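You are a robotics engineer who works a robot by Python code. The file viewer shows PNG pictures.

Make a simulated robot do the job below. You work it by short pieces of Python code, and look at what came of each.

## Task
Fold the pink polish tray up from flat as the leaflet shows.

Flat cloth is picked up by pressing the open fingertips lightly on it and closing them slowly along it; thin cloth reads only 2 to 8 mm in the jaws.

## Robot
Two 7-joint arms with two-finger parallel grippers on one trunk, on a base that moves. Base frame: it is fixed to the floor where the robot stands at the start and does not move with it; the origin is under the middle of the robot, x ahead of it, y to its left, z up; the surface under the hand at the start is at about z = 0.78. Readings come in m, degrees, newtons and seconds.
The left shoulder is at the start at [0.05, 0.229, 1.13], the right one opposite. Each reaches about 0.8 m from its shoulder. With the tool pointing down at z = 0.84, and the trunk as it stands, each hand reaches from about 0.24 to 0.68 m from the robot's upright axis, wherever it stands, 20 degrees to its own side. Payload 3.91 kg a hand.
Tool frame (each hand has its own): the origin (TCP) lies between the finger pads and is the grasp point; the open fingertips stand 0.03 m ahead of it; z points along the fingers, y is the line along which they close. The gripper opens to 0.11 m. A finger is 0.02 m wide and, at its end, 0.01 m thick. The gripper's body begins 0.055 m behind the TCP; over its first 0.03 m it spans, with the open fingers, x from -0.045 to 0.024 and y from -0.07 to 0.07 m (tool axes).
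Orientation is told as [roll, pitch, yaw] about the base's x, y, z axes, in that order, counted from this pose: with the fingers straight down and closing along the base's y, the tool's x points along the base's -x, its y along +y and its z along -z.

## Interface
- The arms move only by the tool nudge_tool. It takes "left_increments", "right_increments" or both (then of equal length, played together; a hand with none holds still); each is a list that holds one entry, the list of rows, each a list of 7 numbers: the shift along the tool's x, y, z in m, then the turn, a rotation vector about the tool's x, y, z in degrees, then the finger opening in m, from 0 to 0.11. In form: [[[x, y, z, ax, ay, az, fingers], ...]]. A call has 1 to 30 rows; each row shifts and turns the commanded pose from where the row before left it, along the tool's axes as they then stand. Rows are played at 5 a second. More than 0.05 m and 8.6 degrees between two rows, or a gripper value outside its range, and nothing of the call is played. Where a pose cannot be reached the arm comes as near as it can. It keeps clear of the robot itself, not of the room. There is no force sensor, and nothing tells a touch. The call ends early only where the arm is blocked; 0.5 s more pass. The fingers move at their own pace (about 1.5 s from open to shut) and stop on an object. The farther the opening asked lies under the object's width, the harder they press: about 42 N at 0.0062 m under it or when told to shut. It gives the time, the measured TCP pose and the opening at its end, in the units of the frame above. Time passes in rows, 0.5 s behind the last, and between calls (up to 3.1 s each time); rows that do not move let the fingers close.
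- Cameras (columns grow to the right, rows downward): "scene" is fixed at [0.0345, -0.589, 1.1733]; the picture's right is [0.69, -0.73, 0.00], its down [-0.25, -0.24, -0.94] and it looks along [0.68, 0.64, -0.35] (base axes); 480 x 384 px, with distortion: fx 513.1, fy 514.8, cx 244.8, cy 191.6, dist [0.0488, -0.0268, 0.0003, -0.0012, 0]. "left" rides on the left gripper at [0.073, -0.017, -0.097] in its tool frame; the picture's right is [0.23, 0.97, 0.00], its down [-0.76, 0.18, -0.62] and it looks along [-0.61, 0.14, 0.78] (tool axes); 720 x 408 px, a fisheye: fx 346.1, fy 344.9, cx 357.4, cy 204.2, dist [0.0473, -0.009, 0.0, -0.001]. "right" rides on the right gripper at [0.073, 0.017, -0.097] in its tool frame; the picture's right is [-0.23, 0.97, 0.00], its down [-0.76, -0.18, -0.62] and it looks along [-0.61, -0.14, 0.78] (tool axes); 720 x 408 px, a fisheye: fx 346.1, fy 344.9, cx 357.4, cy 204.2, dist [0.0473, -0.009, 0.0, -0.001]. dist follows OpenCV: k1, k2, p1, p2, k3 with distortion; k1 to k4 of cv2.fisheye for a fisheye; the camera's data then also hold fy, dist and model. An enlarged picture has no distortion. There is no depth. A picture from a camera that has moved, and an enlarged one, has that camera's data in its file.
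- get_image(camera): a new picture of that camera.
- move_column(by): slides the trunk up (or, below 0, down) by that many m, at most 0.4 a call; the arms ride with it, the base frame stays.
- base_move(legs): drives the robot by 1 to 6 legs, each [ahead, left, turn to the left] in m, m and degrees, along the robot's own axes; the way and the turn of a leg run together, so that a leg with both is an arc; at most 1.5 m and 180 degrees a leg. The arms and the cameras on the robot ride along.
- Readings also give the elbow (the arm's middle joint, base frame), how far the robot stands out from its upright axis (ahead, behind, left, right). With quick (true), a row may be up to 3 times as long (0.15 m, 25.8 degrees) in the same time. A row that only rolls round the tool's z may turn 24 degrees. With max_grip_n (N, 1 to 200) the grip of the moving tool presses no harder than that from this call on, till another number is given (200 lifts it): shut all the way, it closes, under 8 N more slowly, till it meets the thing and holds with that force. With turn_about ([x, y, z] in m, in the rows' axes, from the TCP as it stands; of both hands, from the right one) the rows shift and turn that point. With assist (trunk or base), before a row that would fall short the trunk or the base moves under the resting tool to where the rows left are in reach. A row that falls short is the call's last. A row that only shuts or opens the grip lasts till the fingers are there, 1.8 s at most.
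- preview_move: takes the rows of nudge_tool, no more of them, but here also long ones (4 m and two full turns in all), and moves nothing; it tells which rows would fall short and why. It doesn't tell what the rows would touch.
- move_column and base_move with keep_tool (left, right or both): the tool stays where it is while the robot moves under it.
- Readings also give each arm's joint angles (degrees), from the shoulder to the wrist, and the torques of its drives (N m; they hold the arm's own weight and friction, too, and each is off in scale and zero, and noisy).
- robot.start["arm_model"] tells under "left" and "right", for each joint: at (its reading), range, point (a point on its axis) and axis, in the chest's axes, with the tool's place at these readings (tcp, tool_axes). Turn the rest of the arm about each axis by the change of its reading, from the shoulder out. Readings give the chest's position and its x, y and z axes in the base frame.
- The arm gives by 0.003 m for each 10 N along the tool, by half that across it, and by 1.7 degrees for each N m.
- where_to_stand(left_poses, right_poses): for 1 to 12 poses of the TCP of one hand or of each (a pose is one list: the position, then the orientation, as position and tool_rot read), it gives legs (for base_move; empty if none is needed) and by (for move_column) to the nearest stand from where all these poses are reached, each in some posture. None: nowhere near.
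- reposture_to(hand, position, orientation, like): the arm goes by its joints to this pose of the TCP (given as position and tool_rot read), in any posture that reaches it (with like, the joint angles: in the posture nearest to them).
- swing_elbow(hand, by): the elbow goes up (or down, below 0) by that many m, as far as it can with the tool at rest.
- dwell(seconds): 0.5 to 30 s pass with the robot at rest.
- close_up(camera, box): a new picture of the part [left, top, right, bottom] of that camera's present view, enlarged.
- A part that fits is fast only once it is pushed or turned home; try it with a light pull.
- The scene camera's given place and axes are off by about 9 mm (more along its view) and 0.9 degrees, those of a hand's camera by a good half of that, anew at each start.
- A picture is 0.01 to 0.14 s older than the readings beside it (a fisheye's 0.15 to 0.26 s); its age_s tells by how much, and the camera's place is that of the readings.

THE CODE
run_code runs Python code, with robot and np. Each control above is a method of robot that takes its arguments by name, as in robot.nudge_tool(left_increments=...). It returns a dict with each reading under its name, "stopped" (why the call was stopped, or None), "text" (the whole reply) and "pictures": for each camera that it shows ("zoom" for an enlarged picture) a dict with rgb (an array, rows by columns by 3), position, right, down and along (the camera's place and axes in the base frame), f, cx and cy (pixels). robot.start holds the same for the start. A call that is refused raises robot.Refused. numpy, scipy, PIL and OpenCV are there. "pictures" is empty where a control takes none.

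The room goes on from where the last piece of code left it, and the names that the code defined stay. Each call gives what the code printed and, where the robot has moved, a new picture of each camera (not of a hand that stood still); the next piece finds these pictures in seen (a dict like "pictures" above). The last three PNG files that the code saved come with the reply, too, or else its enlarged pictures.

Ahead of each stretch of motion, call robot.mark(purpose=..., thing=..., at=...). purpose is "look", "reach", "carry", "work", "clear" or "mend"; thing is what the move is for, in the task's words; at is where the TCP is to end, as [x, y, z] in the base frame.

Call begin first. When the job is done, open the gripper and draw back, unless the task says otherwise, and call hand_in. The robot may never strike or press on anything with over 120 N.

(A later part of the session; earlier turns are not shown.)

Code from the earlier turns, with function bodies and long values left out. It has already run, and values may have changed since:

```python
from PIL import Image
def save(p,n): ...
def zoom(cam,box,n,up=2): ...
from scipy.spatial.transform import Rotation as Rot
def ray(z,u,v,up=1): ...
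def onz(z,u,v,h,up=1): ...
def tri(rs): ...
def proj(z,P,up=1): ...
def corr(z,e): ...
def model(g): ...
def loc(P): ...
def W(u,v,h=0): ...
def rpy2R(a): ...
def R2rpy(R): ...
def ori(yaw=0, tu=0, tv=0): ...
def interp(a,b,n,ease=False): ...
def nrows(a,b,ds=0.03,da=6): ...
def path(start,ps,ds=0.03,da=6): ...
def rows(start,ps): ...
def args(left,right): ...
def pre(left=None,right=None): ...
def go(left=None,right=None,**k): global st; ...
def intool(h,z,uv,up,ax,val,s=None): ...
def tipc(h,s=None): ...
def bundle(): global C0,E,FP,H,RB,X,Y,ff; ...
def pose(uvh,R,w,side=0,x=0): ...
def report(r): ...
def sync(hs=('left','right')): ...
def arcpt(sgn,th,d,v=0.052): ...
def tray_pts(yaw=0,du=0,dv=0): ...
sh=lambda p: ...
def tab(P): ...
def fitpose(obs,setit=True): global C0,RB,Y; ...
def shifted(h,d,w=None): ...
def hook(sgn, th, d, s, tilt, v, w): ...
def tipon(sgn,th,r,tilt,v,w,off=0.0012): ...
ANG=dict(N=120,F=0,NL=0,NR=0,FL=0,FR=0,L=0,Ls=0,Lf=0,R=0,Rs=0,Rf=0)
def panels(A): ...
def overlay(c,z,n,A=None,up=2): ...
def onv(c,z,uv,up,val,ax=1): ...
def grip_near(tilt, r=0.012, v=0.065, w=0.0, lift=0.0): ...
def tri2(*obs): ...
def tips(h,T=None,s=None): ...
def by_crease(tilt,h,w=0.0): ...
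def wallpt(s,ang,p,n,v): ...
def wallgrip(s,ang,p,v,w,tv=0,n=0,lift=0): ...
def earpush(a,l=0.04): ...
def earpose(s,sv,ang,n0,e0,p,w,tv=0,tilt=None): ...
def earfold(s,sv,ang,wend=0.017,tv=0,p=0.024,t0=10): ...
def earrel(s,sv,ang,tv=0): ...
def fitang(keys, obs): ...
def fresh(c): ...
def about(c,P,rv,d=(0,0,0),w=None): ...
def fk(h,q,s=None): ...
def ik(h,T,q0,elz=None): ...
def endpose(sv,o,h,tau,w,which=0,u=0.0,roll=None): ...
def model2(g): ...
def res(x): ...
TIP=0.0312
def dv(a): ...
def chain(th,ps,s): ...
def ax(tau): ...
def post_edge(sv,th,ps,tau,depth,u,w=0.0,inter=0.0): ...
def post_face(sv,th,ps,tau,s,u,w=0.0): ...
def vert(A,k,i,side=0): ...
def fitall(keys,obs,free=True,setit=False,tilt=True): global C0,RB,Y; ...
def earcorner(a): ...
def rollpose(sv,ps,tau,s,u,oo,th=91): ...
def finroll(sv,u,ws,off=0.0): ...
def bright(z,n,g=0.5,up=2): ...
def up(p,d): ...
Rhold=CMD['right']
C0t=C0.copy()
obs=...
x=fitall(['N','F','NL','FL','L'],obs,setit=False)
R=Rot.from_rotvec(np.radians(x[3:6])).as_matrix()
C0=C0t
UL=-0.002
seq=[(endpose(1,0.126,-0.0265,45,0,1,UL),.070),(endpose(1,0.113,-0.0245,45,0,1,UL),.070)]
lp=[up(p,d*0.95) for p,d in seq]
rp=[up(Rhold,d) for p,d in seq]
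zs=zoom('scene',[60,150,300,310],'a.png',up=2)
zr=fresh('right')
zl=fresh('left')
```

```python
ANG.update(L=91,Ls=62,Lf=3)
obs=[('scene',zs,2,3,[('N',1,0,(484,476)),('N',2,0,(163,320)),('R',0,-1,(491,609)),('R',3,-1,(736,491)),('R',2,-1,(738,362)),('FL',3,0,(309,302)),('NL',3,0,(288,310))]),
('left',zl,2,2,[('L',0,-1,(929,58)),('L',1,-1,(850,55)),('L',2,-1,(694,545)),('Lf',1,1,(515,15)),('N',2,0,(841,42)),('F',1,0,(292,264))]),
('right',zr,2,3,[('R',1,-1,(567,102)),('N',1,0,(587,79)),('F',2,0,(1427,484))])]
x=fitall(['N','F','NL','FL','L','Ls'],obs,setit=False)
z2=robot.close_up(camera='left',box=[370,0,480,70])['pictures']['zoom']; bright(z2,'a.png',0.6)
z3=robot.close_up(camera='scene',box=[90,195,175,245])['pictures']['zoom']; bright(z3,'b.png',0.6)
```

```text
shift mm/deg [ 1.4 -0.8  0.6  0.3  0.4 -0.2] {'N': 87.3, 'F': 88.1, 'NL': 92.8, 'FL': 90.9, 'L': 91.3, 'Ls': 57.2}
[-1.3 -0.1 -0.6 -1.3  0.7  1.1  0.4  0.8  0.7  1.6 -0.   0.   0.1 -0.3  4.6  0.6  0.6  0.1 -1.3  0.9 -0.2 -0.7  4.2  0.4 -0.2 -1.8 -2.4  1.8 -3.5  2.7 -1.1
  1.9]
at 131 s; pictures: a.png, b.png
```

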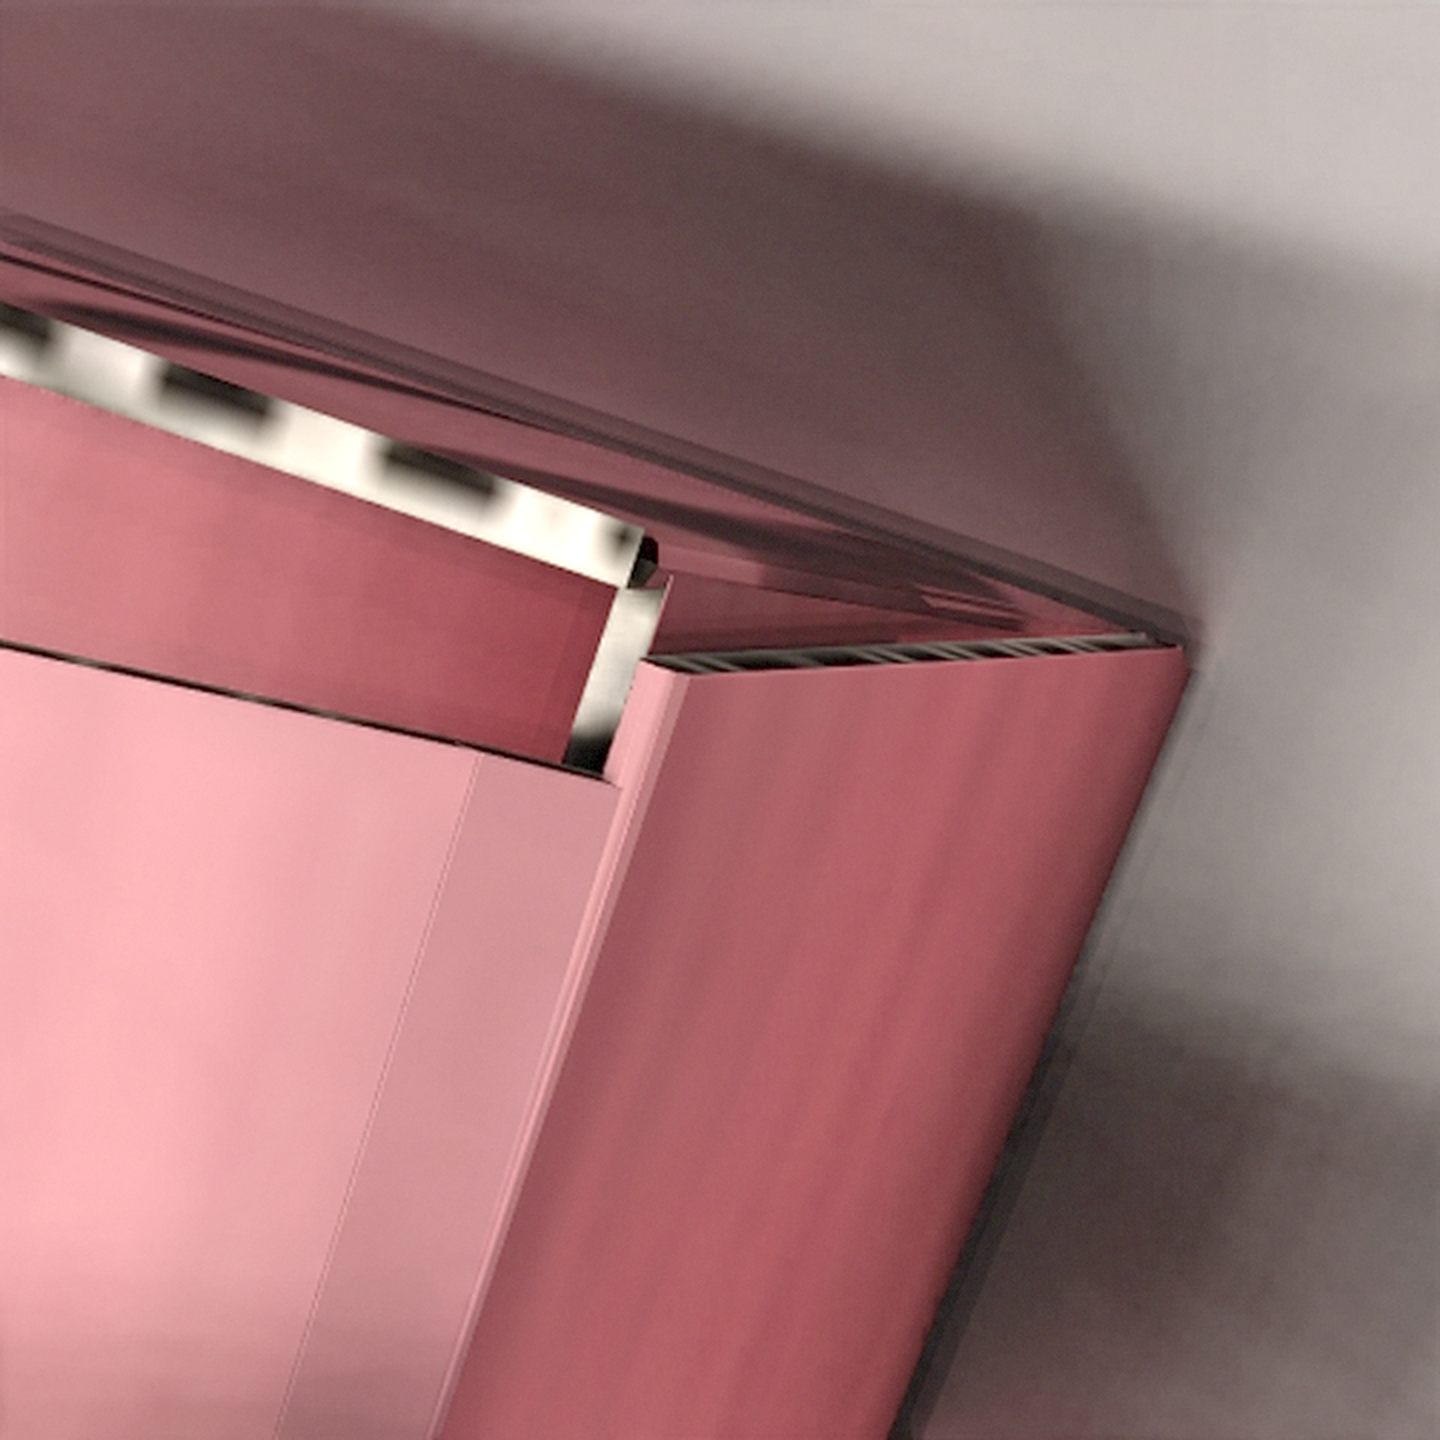

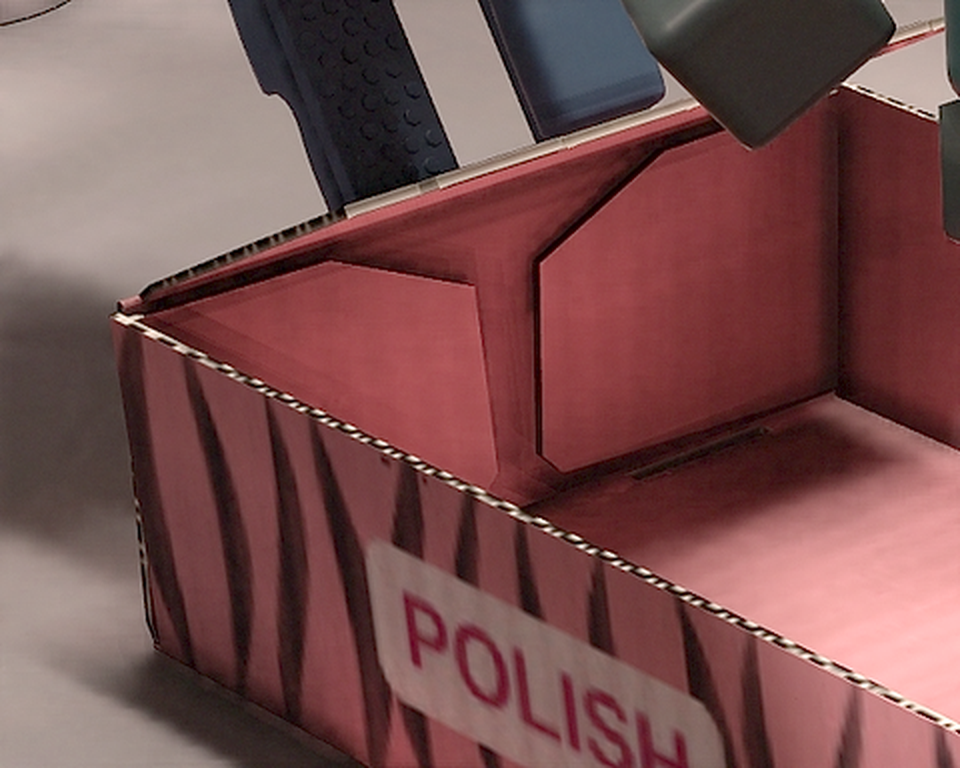

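```python
OF=-0.0012
lp=[]
for ps,tau,s,w in [(73,28,.040,.0525),(82,24,.041,.0525),(91,20,.0413,.0525),(100,16,.0413,.0525)]:
    p,U,_=rollpose(1,ps,tau,s,UL,0); lp.append(endpose(1,U[0]+OF*0.5,U[1],tau,w,1,UL))
for w,tau,oo,h in [(.049,12,.004,.0450),(.0457,9,.0032,.0396),(.0422,6,.0026,.0354),(.038,3,.002,.031),(.0335,1,.0016,.027),(.029,0,.0013,.024),(.0245,0,.0012,.0217),(.020,0,.0012,.0206),(.0155,0,.0011,.0210),(.011,0,.0008,.0220)]:
    lp.append(endpose(1,oo+OF,h,tau,w,-1,UL))
lp+=[endpose(1,-0.0036+OF,0.0230,0,0.0,0,UL),endpose(1,-0.0028+OF,0.0235,0,0.0,0,UL),endpose(1,-0.0022+OF,0.0235,0,0.0,0,UL)]
lp+=[lp[-1]]
for p in lp: print([loc(p[0]+p[1]@np.array([0,s*p[2]/2,TIP])).round(4) for s in(-1,1)])
print(robot.preview_move(**args(lp,None))['text'])
robot.mark(purpose='work',thing='left end flap of the pink polish tray',at=[float(x) for x in lp[-1][0]])
go(lp,None,max_grip_n=40)
zs=zoom('scene',[60,150,300,310],'a.png',up=2)
z2=robot.close_up(camera='left',box=[310,10,450,140])['pictures']['zoom']; bright(z2,'b.png',0.6)
z3=robot.close_up(camera='right',box=[640,0,720,120])['pictures']['zoom']; bright(z3,'c.png',0.6)
```

```text
[array([-0.002 ,  0.0636,  0.0719]), array([-0.002 ,  0.1099,  0.0473])]
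[array([-0.002 ,  0.061 ,  0.0657]), array([-0.002 ,  0.1089,  0.0443])]
[array([-0.002,  0.06 ,  0.059]), array([-0.002 ,  0.1094,  0.0411])]
[array([-0.002 ,  0.0604,  0.0523]), array([-0.002 ,  0.1109,  0.0379])]
[array([-0.002 ,  0.0609,  0.0552]), array([-0.002 ,  0.1088,  0.045 ])]
[array([-0.002 ,  0.0629,  0.0467]), array([-0.002 ,  0.108 ,  0.0396])]
[array([-0.002 ,  0.0654,  0.0398]), array([-0.002 ,  0.1074,  0.0354])]
[array([-0.002 ,  0.0689,  0.033 ]), array([-0.002 ,  0.1068,  0.031 ])]
[array([-0.002 ,  0.0729,  0.0276]), array([-0.002 ,  0.1064,  0.027 ])]
[array([-0.002 ,  0.0771,  0.024 ]), array([-0.002 ,  0.1061,  0.024 ])]
[array([-0.002 ,  0.0815,  0.0217]), array([-0.002 ,  0.106 ,  0.0217])]
[array([-0.002 ,  0.086 ,  0.0206]), array([-0.002 ,  0.106 ,  0.0206])]
[array([-0.002 ,  0.0904,  0.021 ]), array([-0.002 ,  0.1059,  0.021 ])]
[array([-0.002 ,  0.0946,  0.022 ]), array([-0.002 ,  0.1056,  0.022 ])]
[array([-0.002 ,  0.1012,  0.023 ]), array([-0.002 ,  0.1012,  0.023 ])]
[array([-0.002 ,  0.102 ,  0.0235]), array([-0.002 ,  0.102 ,  0.0235])]
[array([-0.002 ,  0.1026,  0.0235]), array([-0.002 ,  0.1026,  0.0235])]
[array([-0.002 ,  0.1026,  0.0235]), array([-0.002 ,  0.1026,  0.0235])]
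every row is in reach
t 135.1 stopped None
left tip- [-0.0035  0.0999  0.0235] tip+ [-0.0035  0.1053  0.0235] err mm [-1.5 -0.2  0. ] rot err [ 0.3 -0.1  0.2] w 0.0054
   q [90.7, 27.1, -126.7, 106.2, 79.0, -55.3, 78.0] tq [11.06, 0.14, 4.81, 0.91, 0.17, 0.13, -0.08]
right tip- [-0.0081 -0.107   0.017 ] tip+ [-0.0081 -0.1013  0.017 ] err mm [ 0.7 -0.3  3. ] rot err [-0.   0.1  0.1] w 0.0057
   q [44.3, 29.4, -72.8, 107.1, -129.3, 93.6, -105.2] tq [5.9, 0.13, 2.87, 3.35, -0.06, -0.48, -0.04]
at 135 s; pictures: scene, left, a.png, b.png, c.png
```

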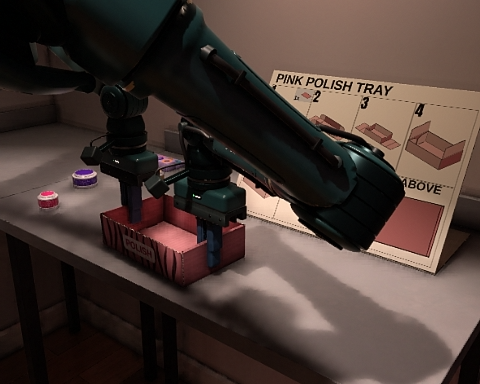

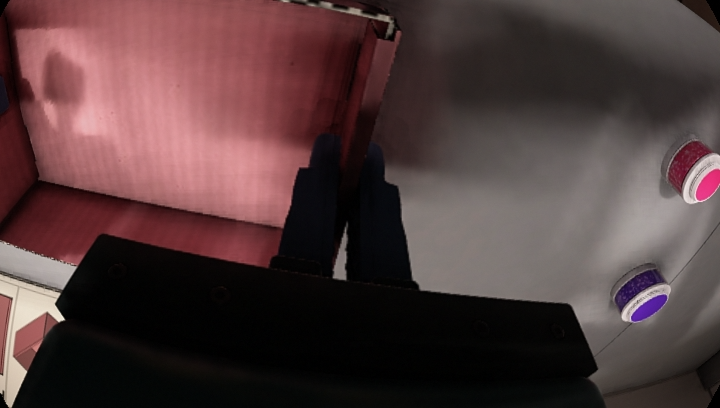

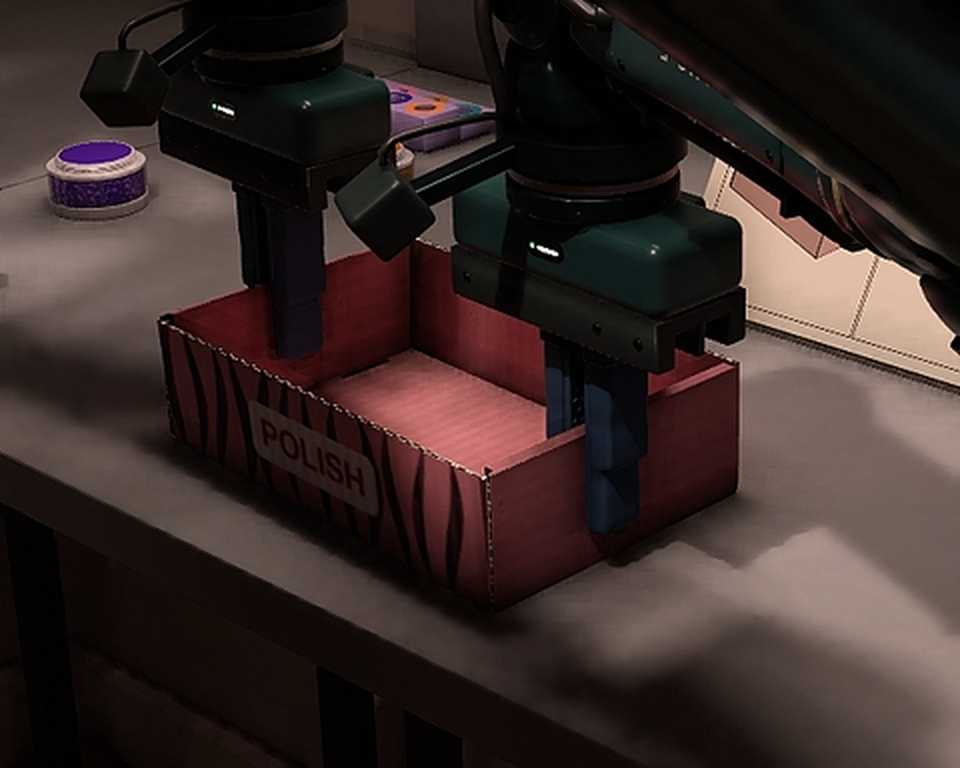

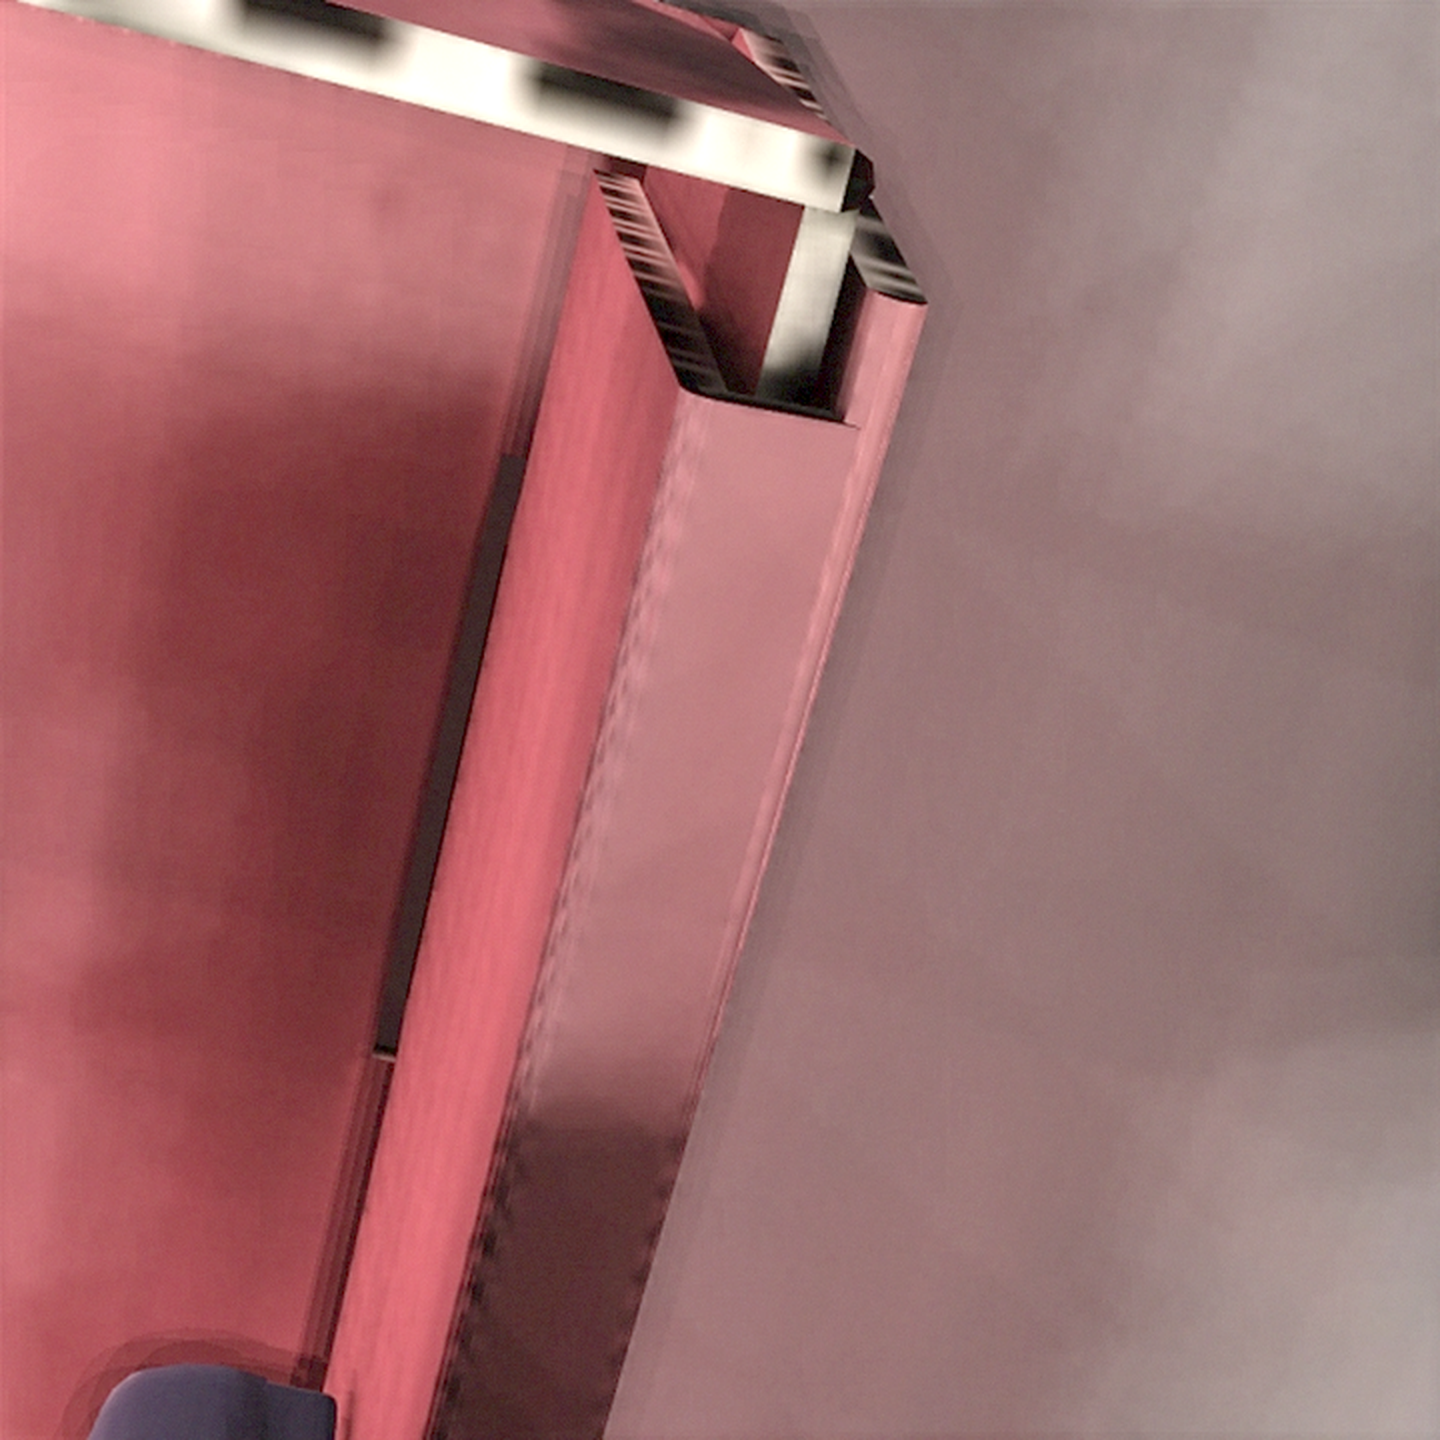

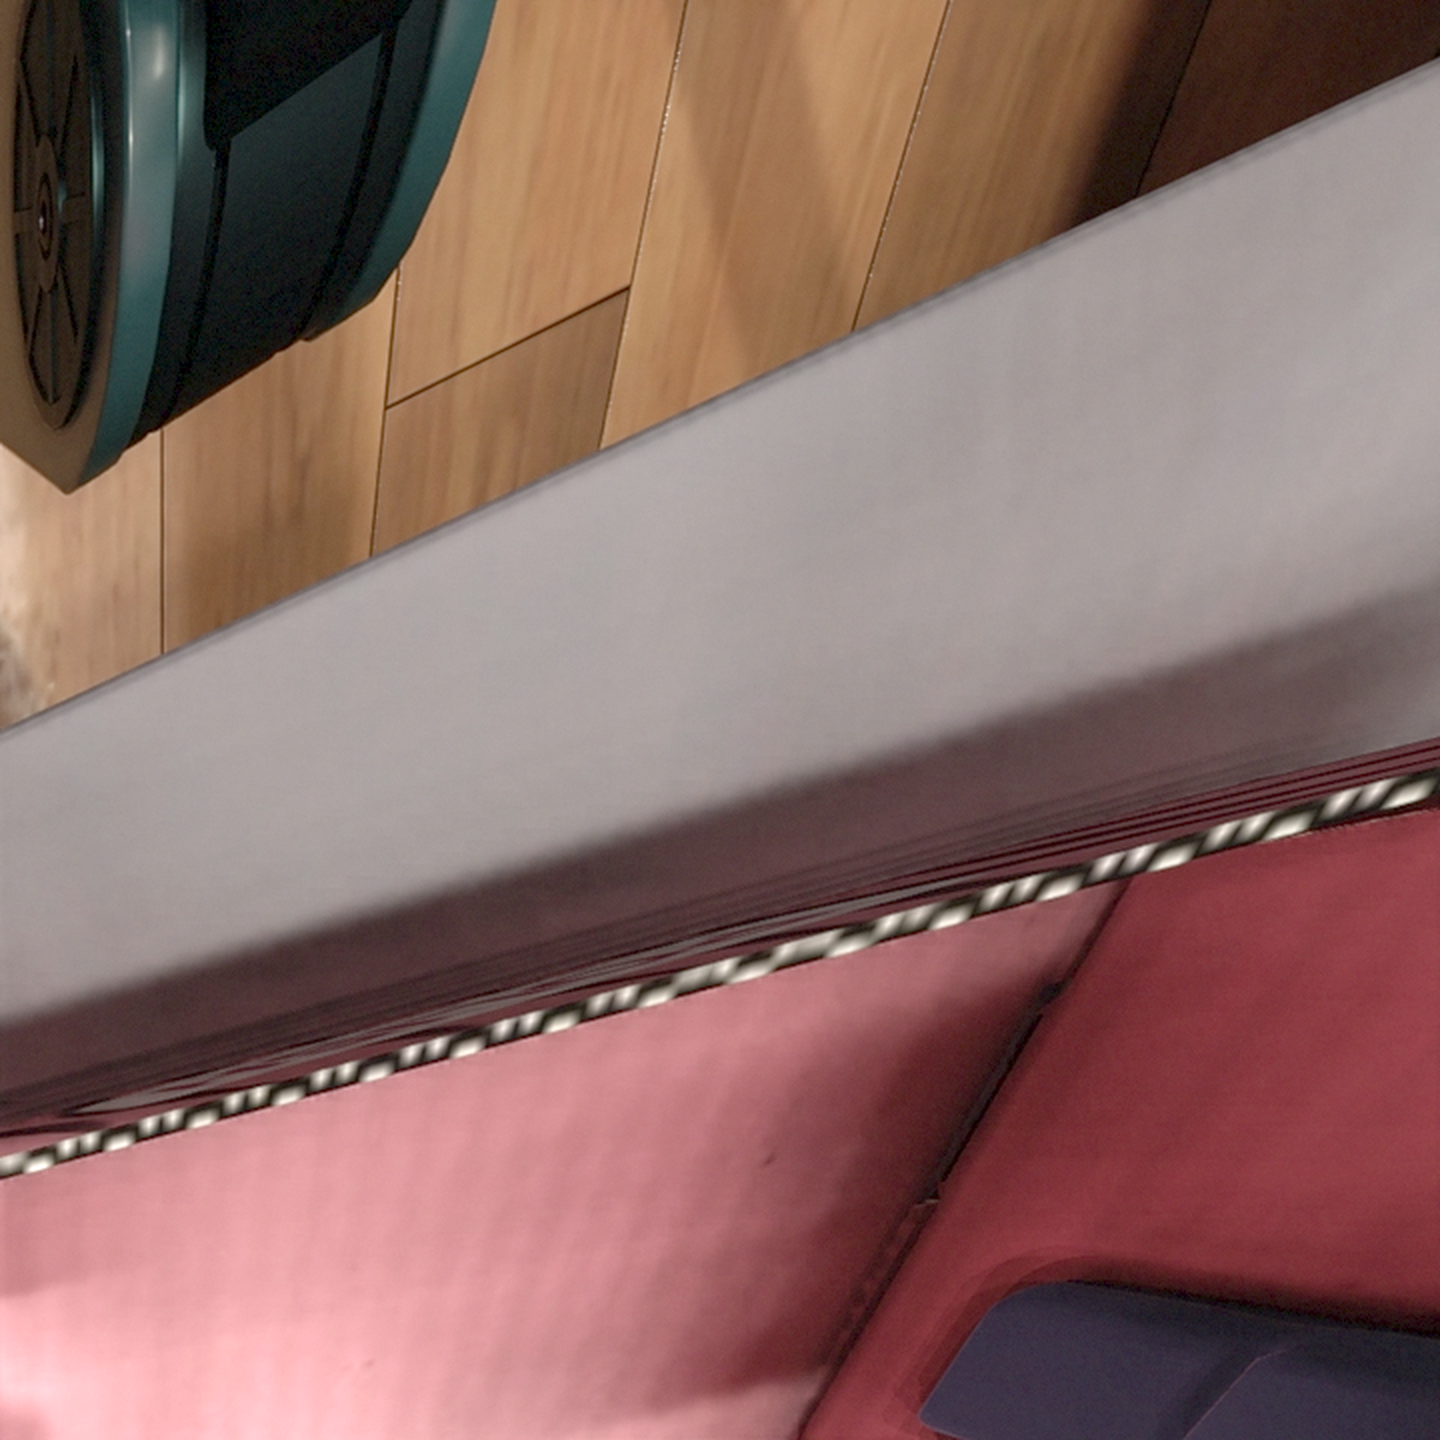

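```python
z0=robot.close_up(camera='scene',box=[135,213,180,249])['pictures']['zoom']; bright(z0,'a.png',0.55)
lp=[endpose(1,-0.0022+OF,h,0,0.0,0,UL) for h in (0.0228,0.0210,0.0188,0.0166,0.0150,0.0150)]
robot.mark(purpose='work',thing='left end tabs of the pink polish tray',at=[float(x) for x in lp[-1][0]])
go(lp,None,max_grip_n=8)
z1=robot.close_up(camera='scene',box=[135,213,180,249])['pictures']['zoom']; bright(z1,'b.png',0.55)
z2=robot.close_up(camera='left',box=[310,10,450,140])['pictures']['zoom']; bright(z2,'c.png',0.6)
```

```text
t 136.3 stopped None
left tip- [-0.004   0.0991  0.0202] tip+ [-0.004   0.1058  0.0202] err mm [-2.2 -0.4  5.2] rot err [ 0.4 -0.4  0.1] w 0.0067
   q [90.2, 27.0, -126.8, 105.9, 78.3, -55.2, 78.3] tq [6.78, -0.87, 1.94, -0.08, 0.08, 0.26, 0.01]
right tip- [-0.0086 -0.1077  0.0172] tip+ [-0.0087 -0.102   0.0172] err mm [ 0.2 -1.   3.2] rot err [-0.   0.1  0.1] w 0.0057
   q [44.3, 29.4, -72.8, 107.0, -129.3, 93.5, -105.3] tq [5.57, -0.28, 3.07, 3.22, 0.1, -0.47, -0.03]
at 136 s; pictures: scene, a.png, b.png, c.png
```

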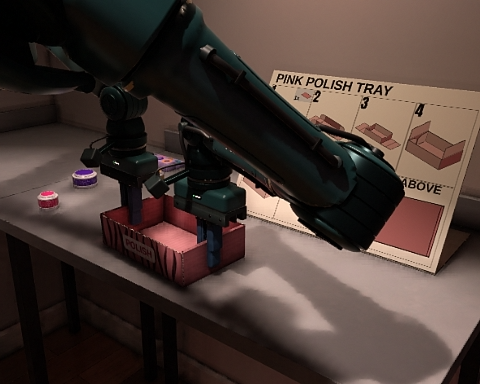

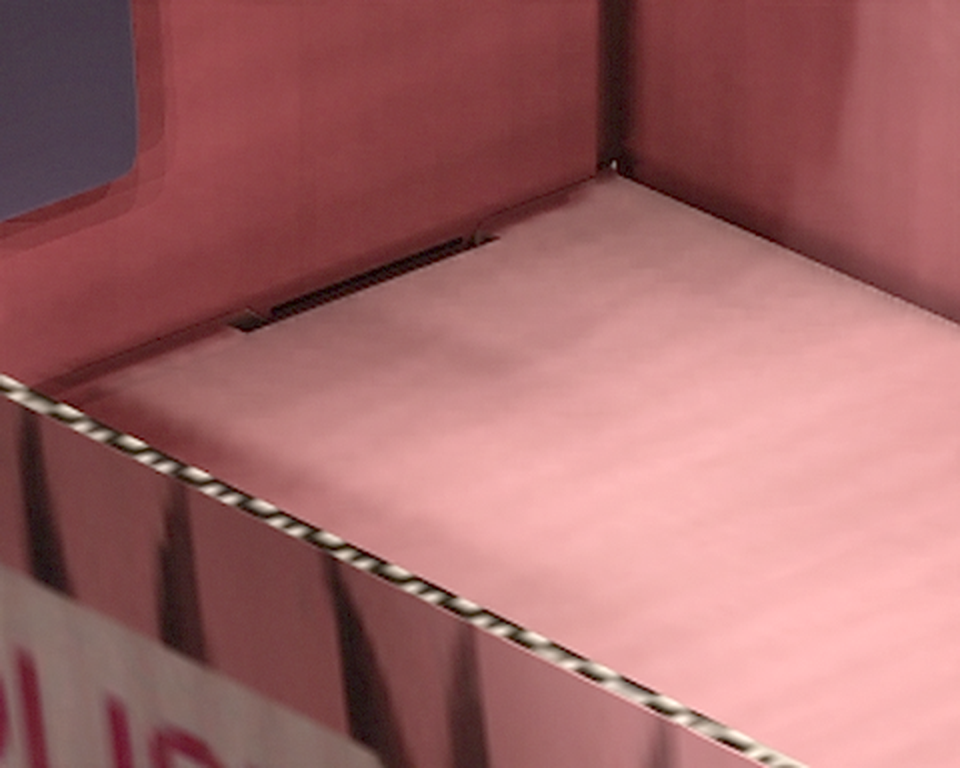

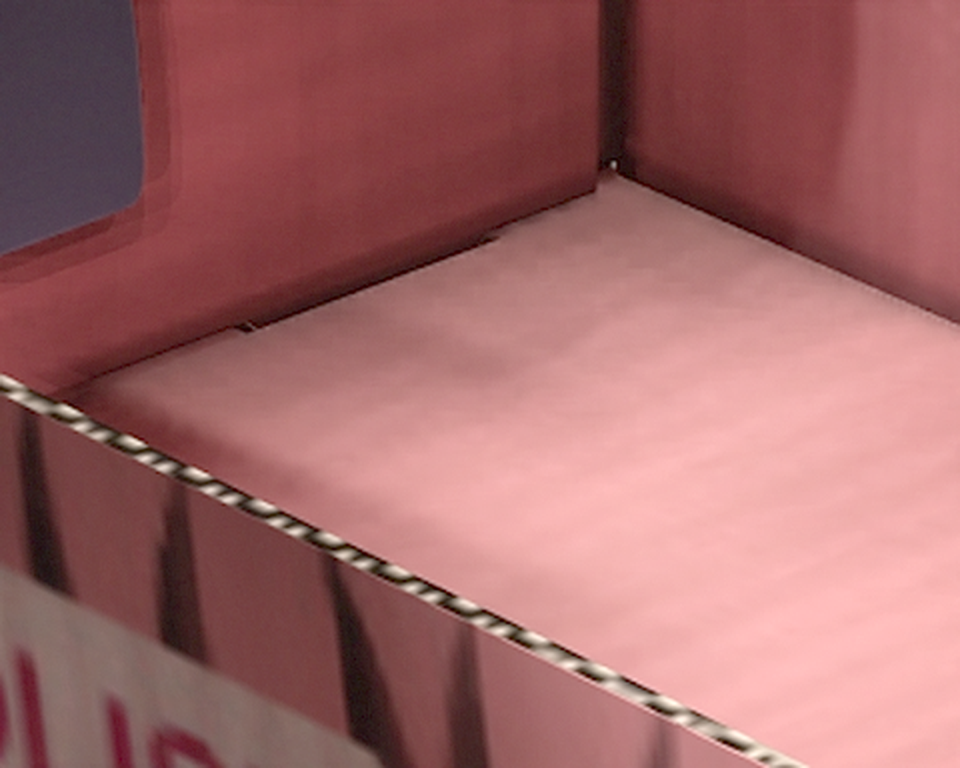

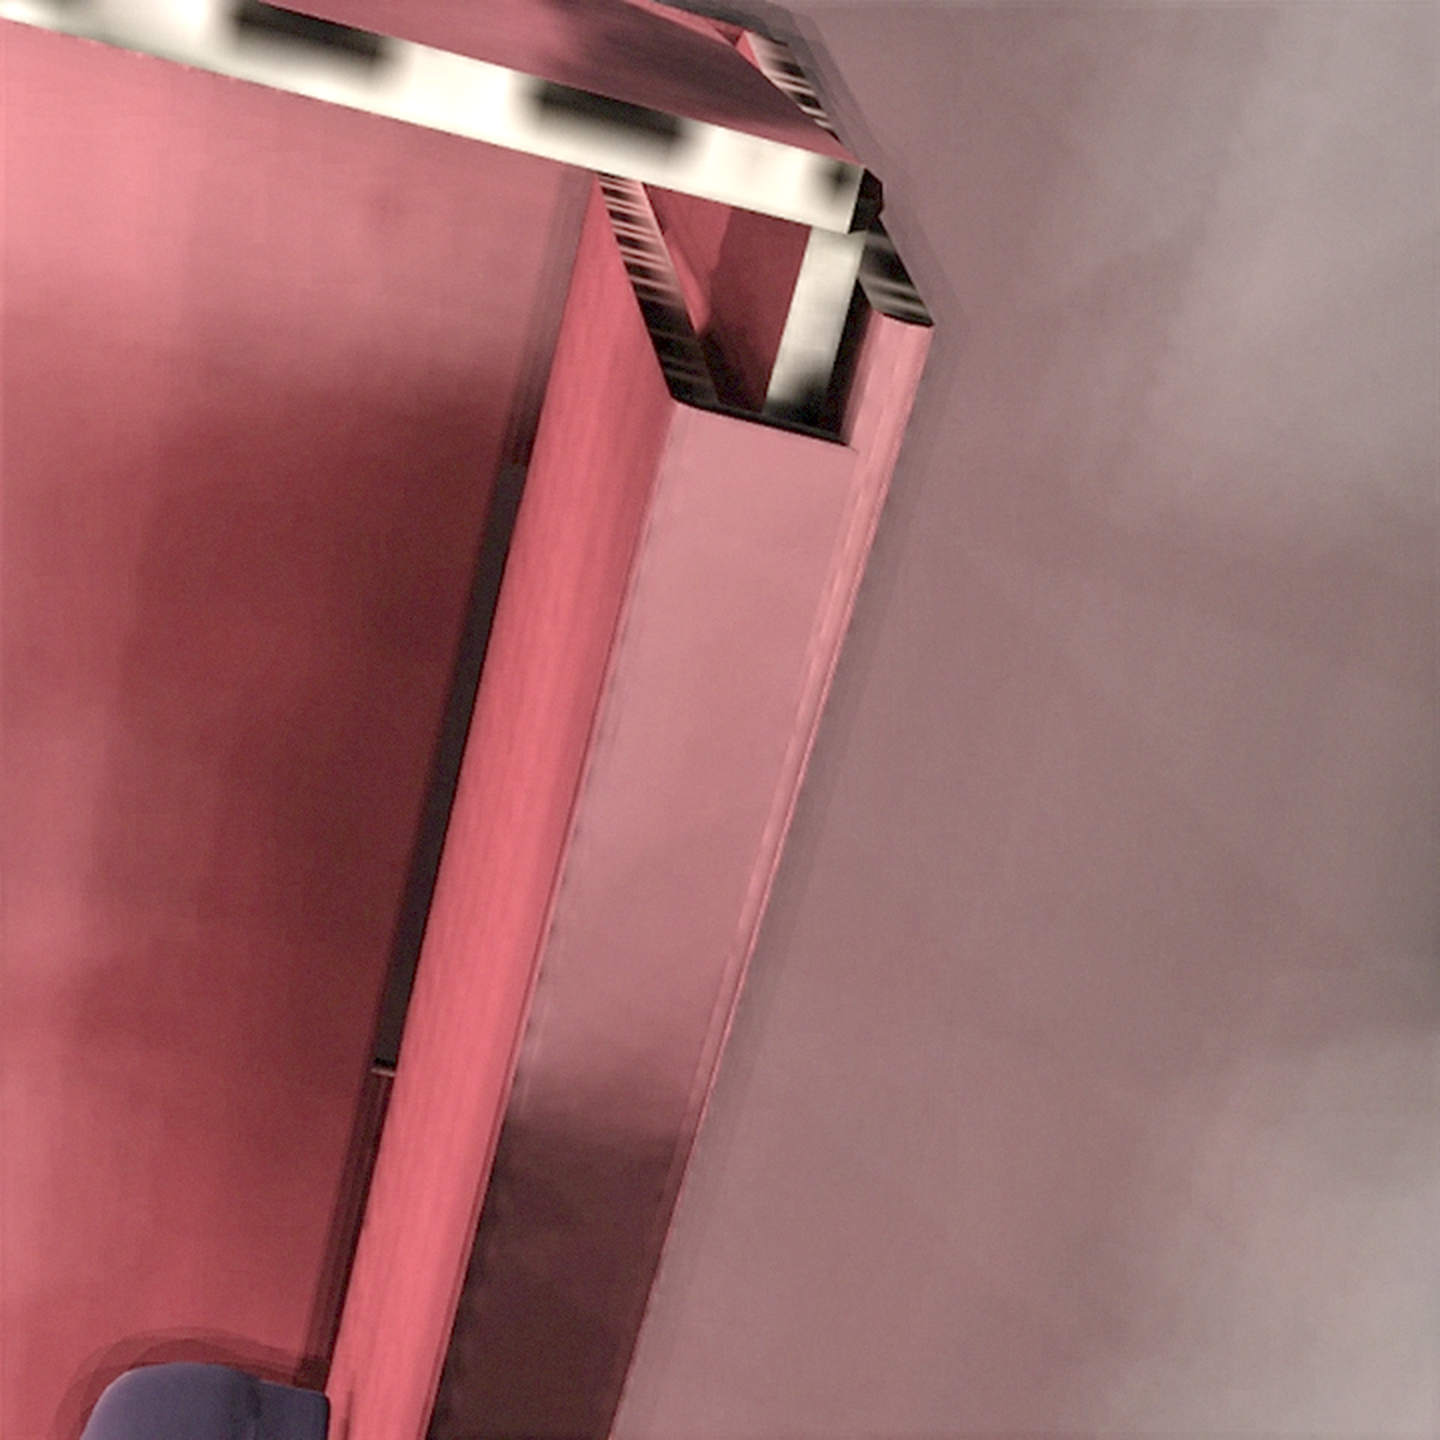

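```python
z1=robot.close_up(camera='left',box=[0,40,90,190])['pictures']['zoom']; bright(z1,'a.png',0.6)
z3=robot.close_up(camera='scene',box=[170,235,200,265])['pictures']['zoom']; bright(z3,'b.png',0.7,1)
z4=robot.close_up(camera='scene',box=[225,210,255,240])['pictures']['zoom']; bright(z4,'c.png',0.7,1)
```

```text
at 136 s; pictures: a.png, b.png, c.png
```

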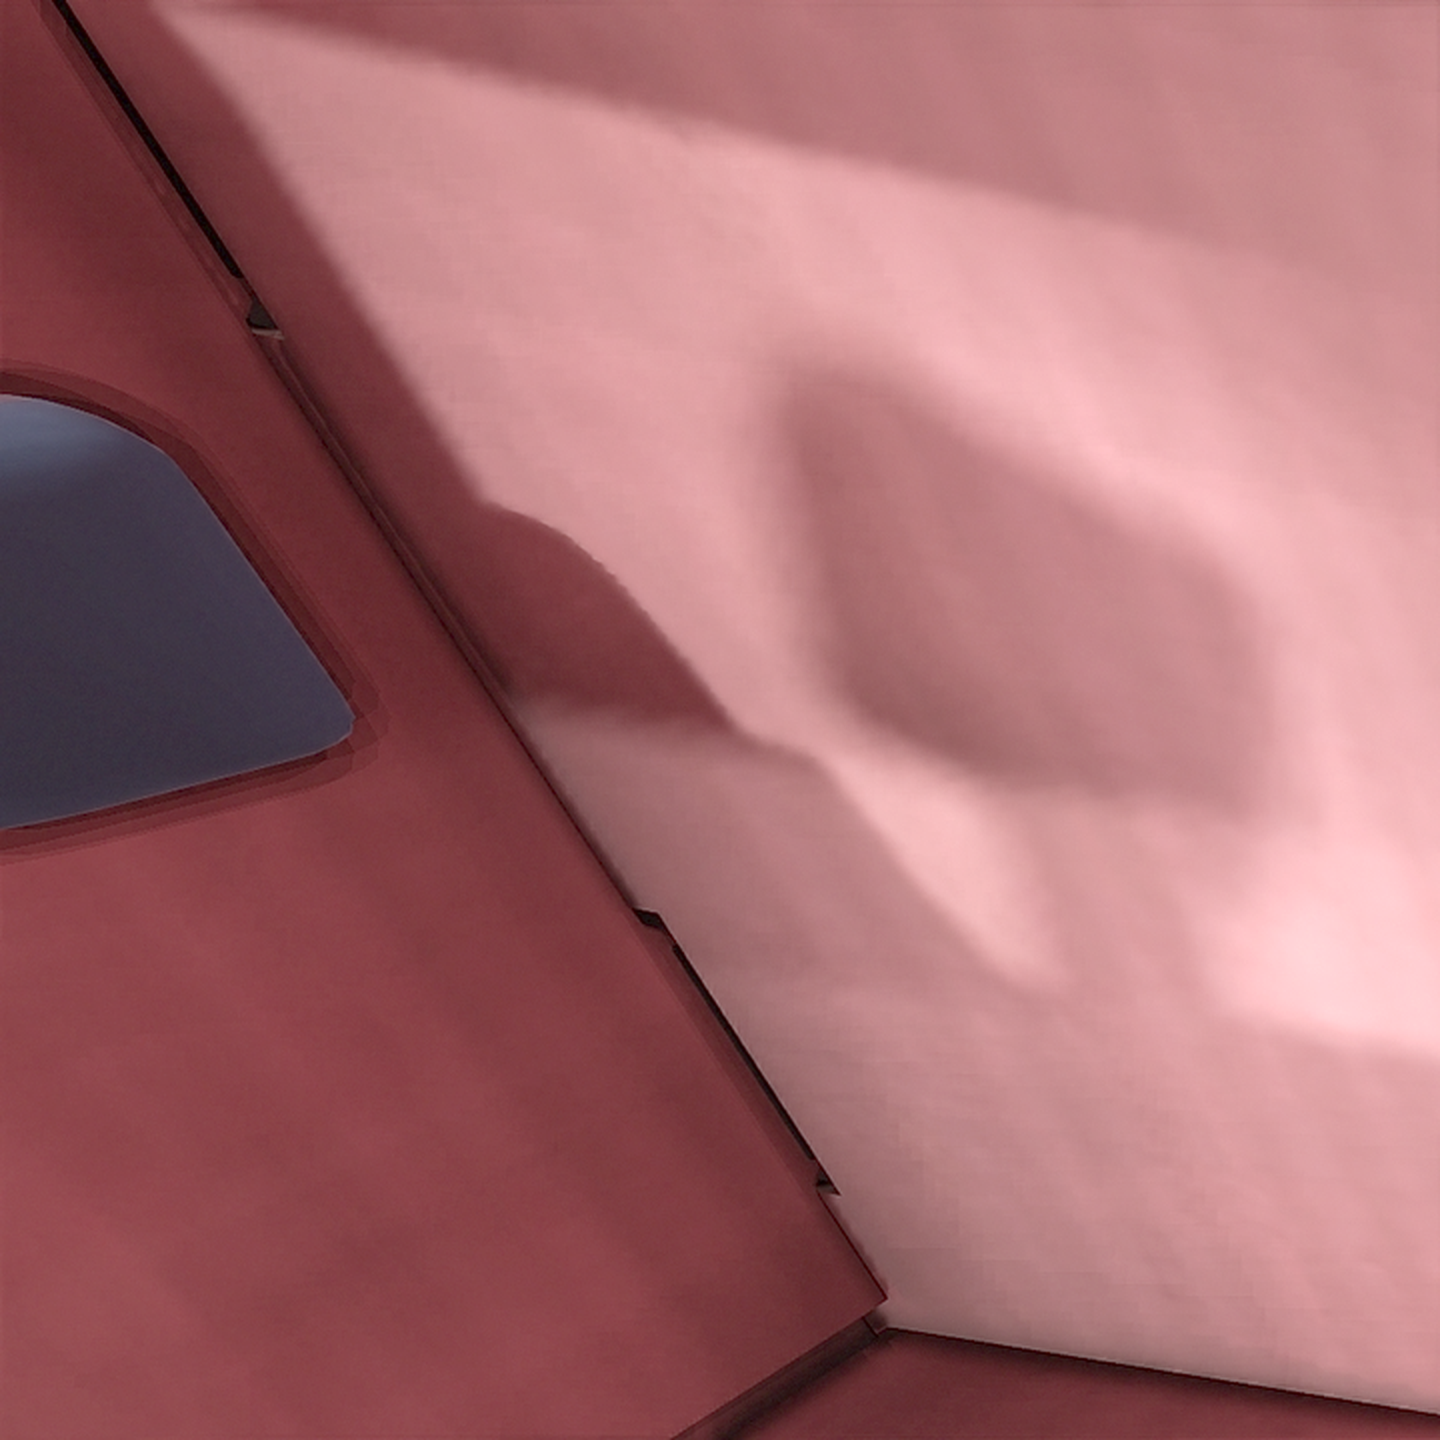

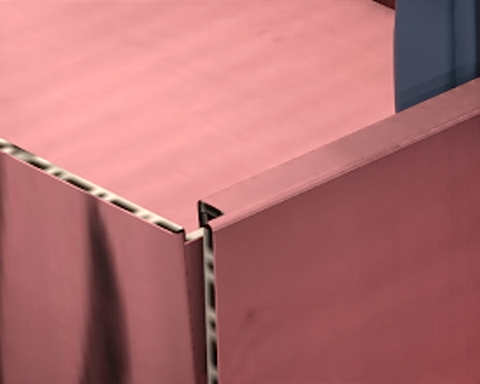

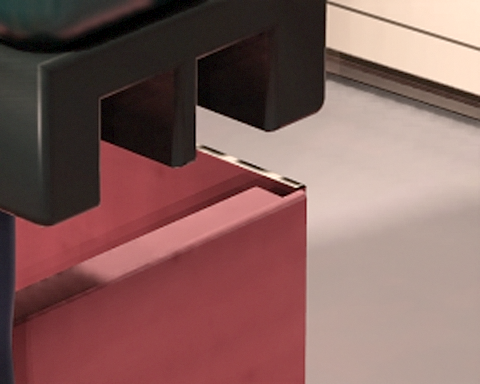

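```python
lp=[endpose(1,-0.0022+OF,0.0178,0,0.0105,0,UL),endpose(1,-0.0026+OF,0.0205,0,0.020,0,UL)]
lp+=[lp[-1]]*2
r0=Rhold
rp=[[r0[0]+np.array([0,0,0.0016]),r0[1],0.0105],[r0[0]+np.array([0,0,0.004]),r0[1],0.020]]
robot.mark(purpose='clear',thing='pink polish tray',at=[float(x) for x in lp[-1][0]])
go(lp,rp)
z1=robot.close_up(camera='scene',box=[135,213,180,249])['pictures']['zoom']; bright(z1,'a.png',0.55)
z2=robot.close_up(camera='left',box=[310,10,450,140])['pictures']['zoom']; bright(z2,'b.png',0.6)
z3=robot.close_up(camera='left',box=[0,20,90,190])['pictures']['zoom']; bright(z3,'c.png',0.6)
```

```text
t 137.2 stopped None
left tip- [-0.0044  0.0921  0.0202] tip+ [-0.0045  0.1118  0.0202] err mm [-2.4 -0.3 -0.3] rot err [0.1 0.  0.2] w 0.0197
   q [90.1, 27.3, -126.7, 106.0, 78.6, -55.1, 77.9] tq [11.84, 0.63, 5.28, 0.22, 0.0, -0.05, -0.03]
right tip- [-0.0089 -0.1139  0.0167] tip+ [-0.009  -0.0939  0.0167] err mm [-0.1 -0.1 -1.3] rot err [-0.   0.1  0.1] w 0.02
   q [44.4, 29.5, -72.8, 107.4, -129.3, 93.7, -105.1] tq [6.77, -0.37, 4.06, 4.77, -0.05, -0.13, 0.03]
at 137 s; pictures: scene, right, left, a.png, b.png, c.png
```

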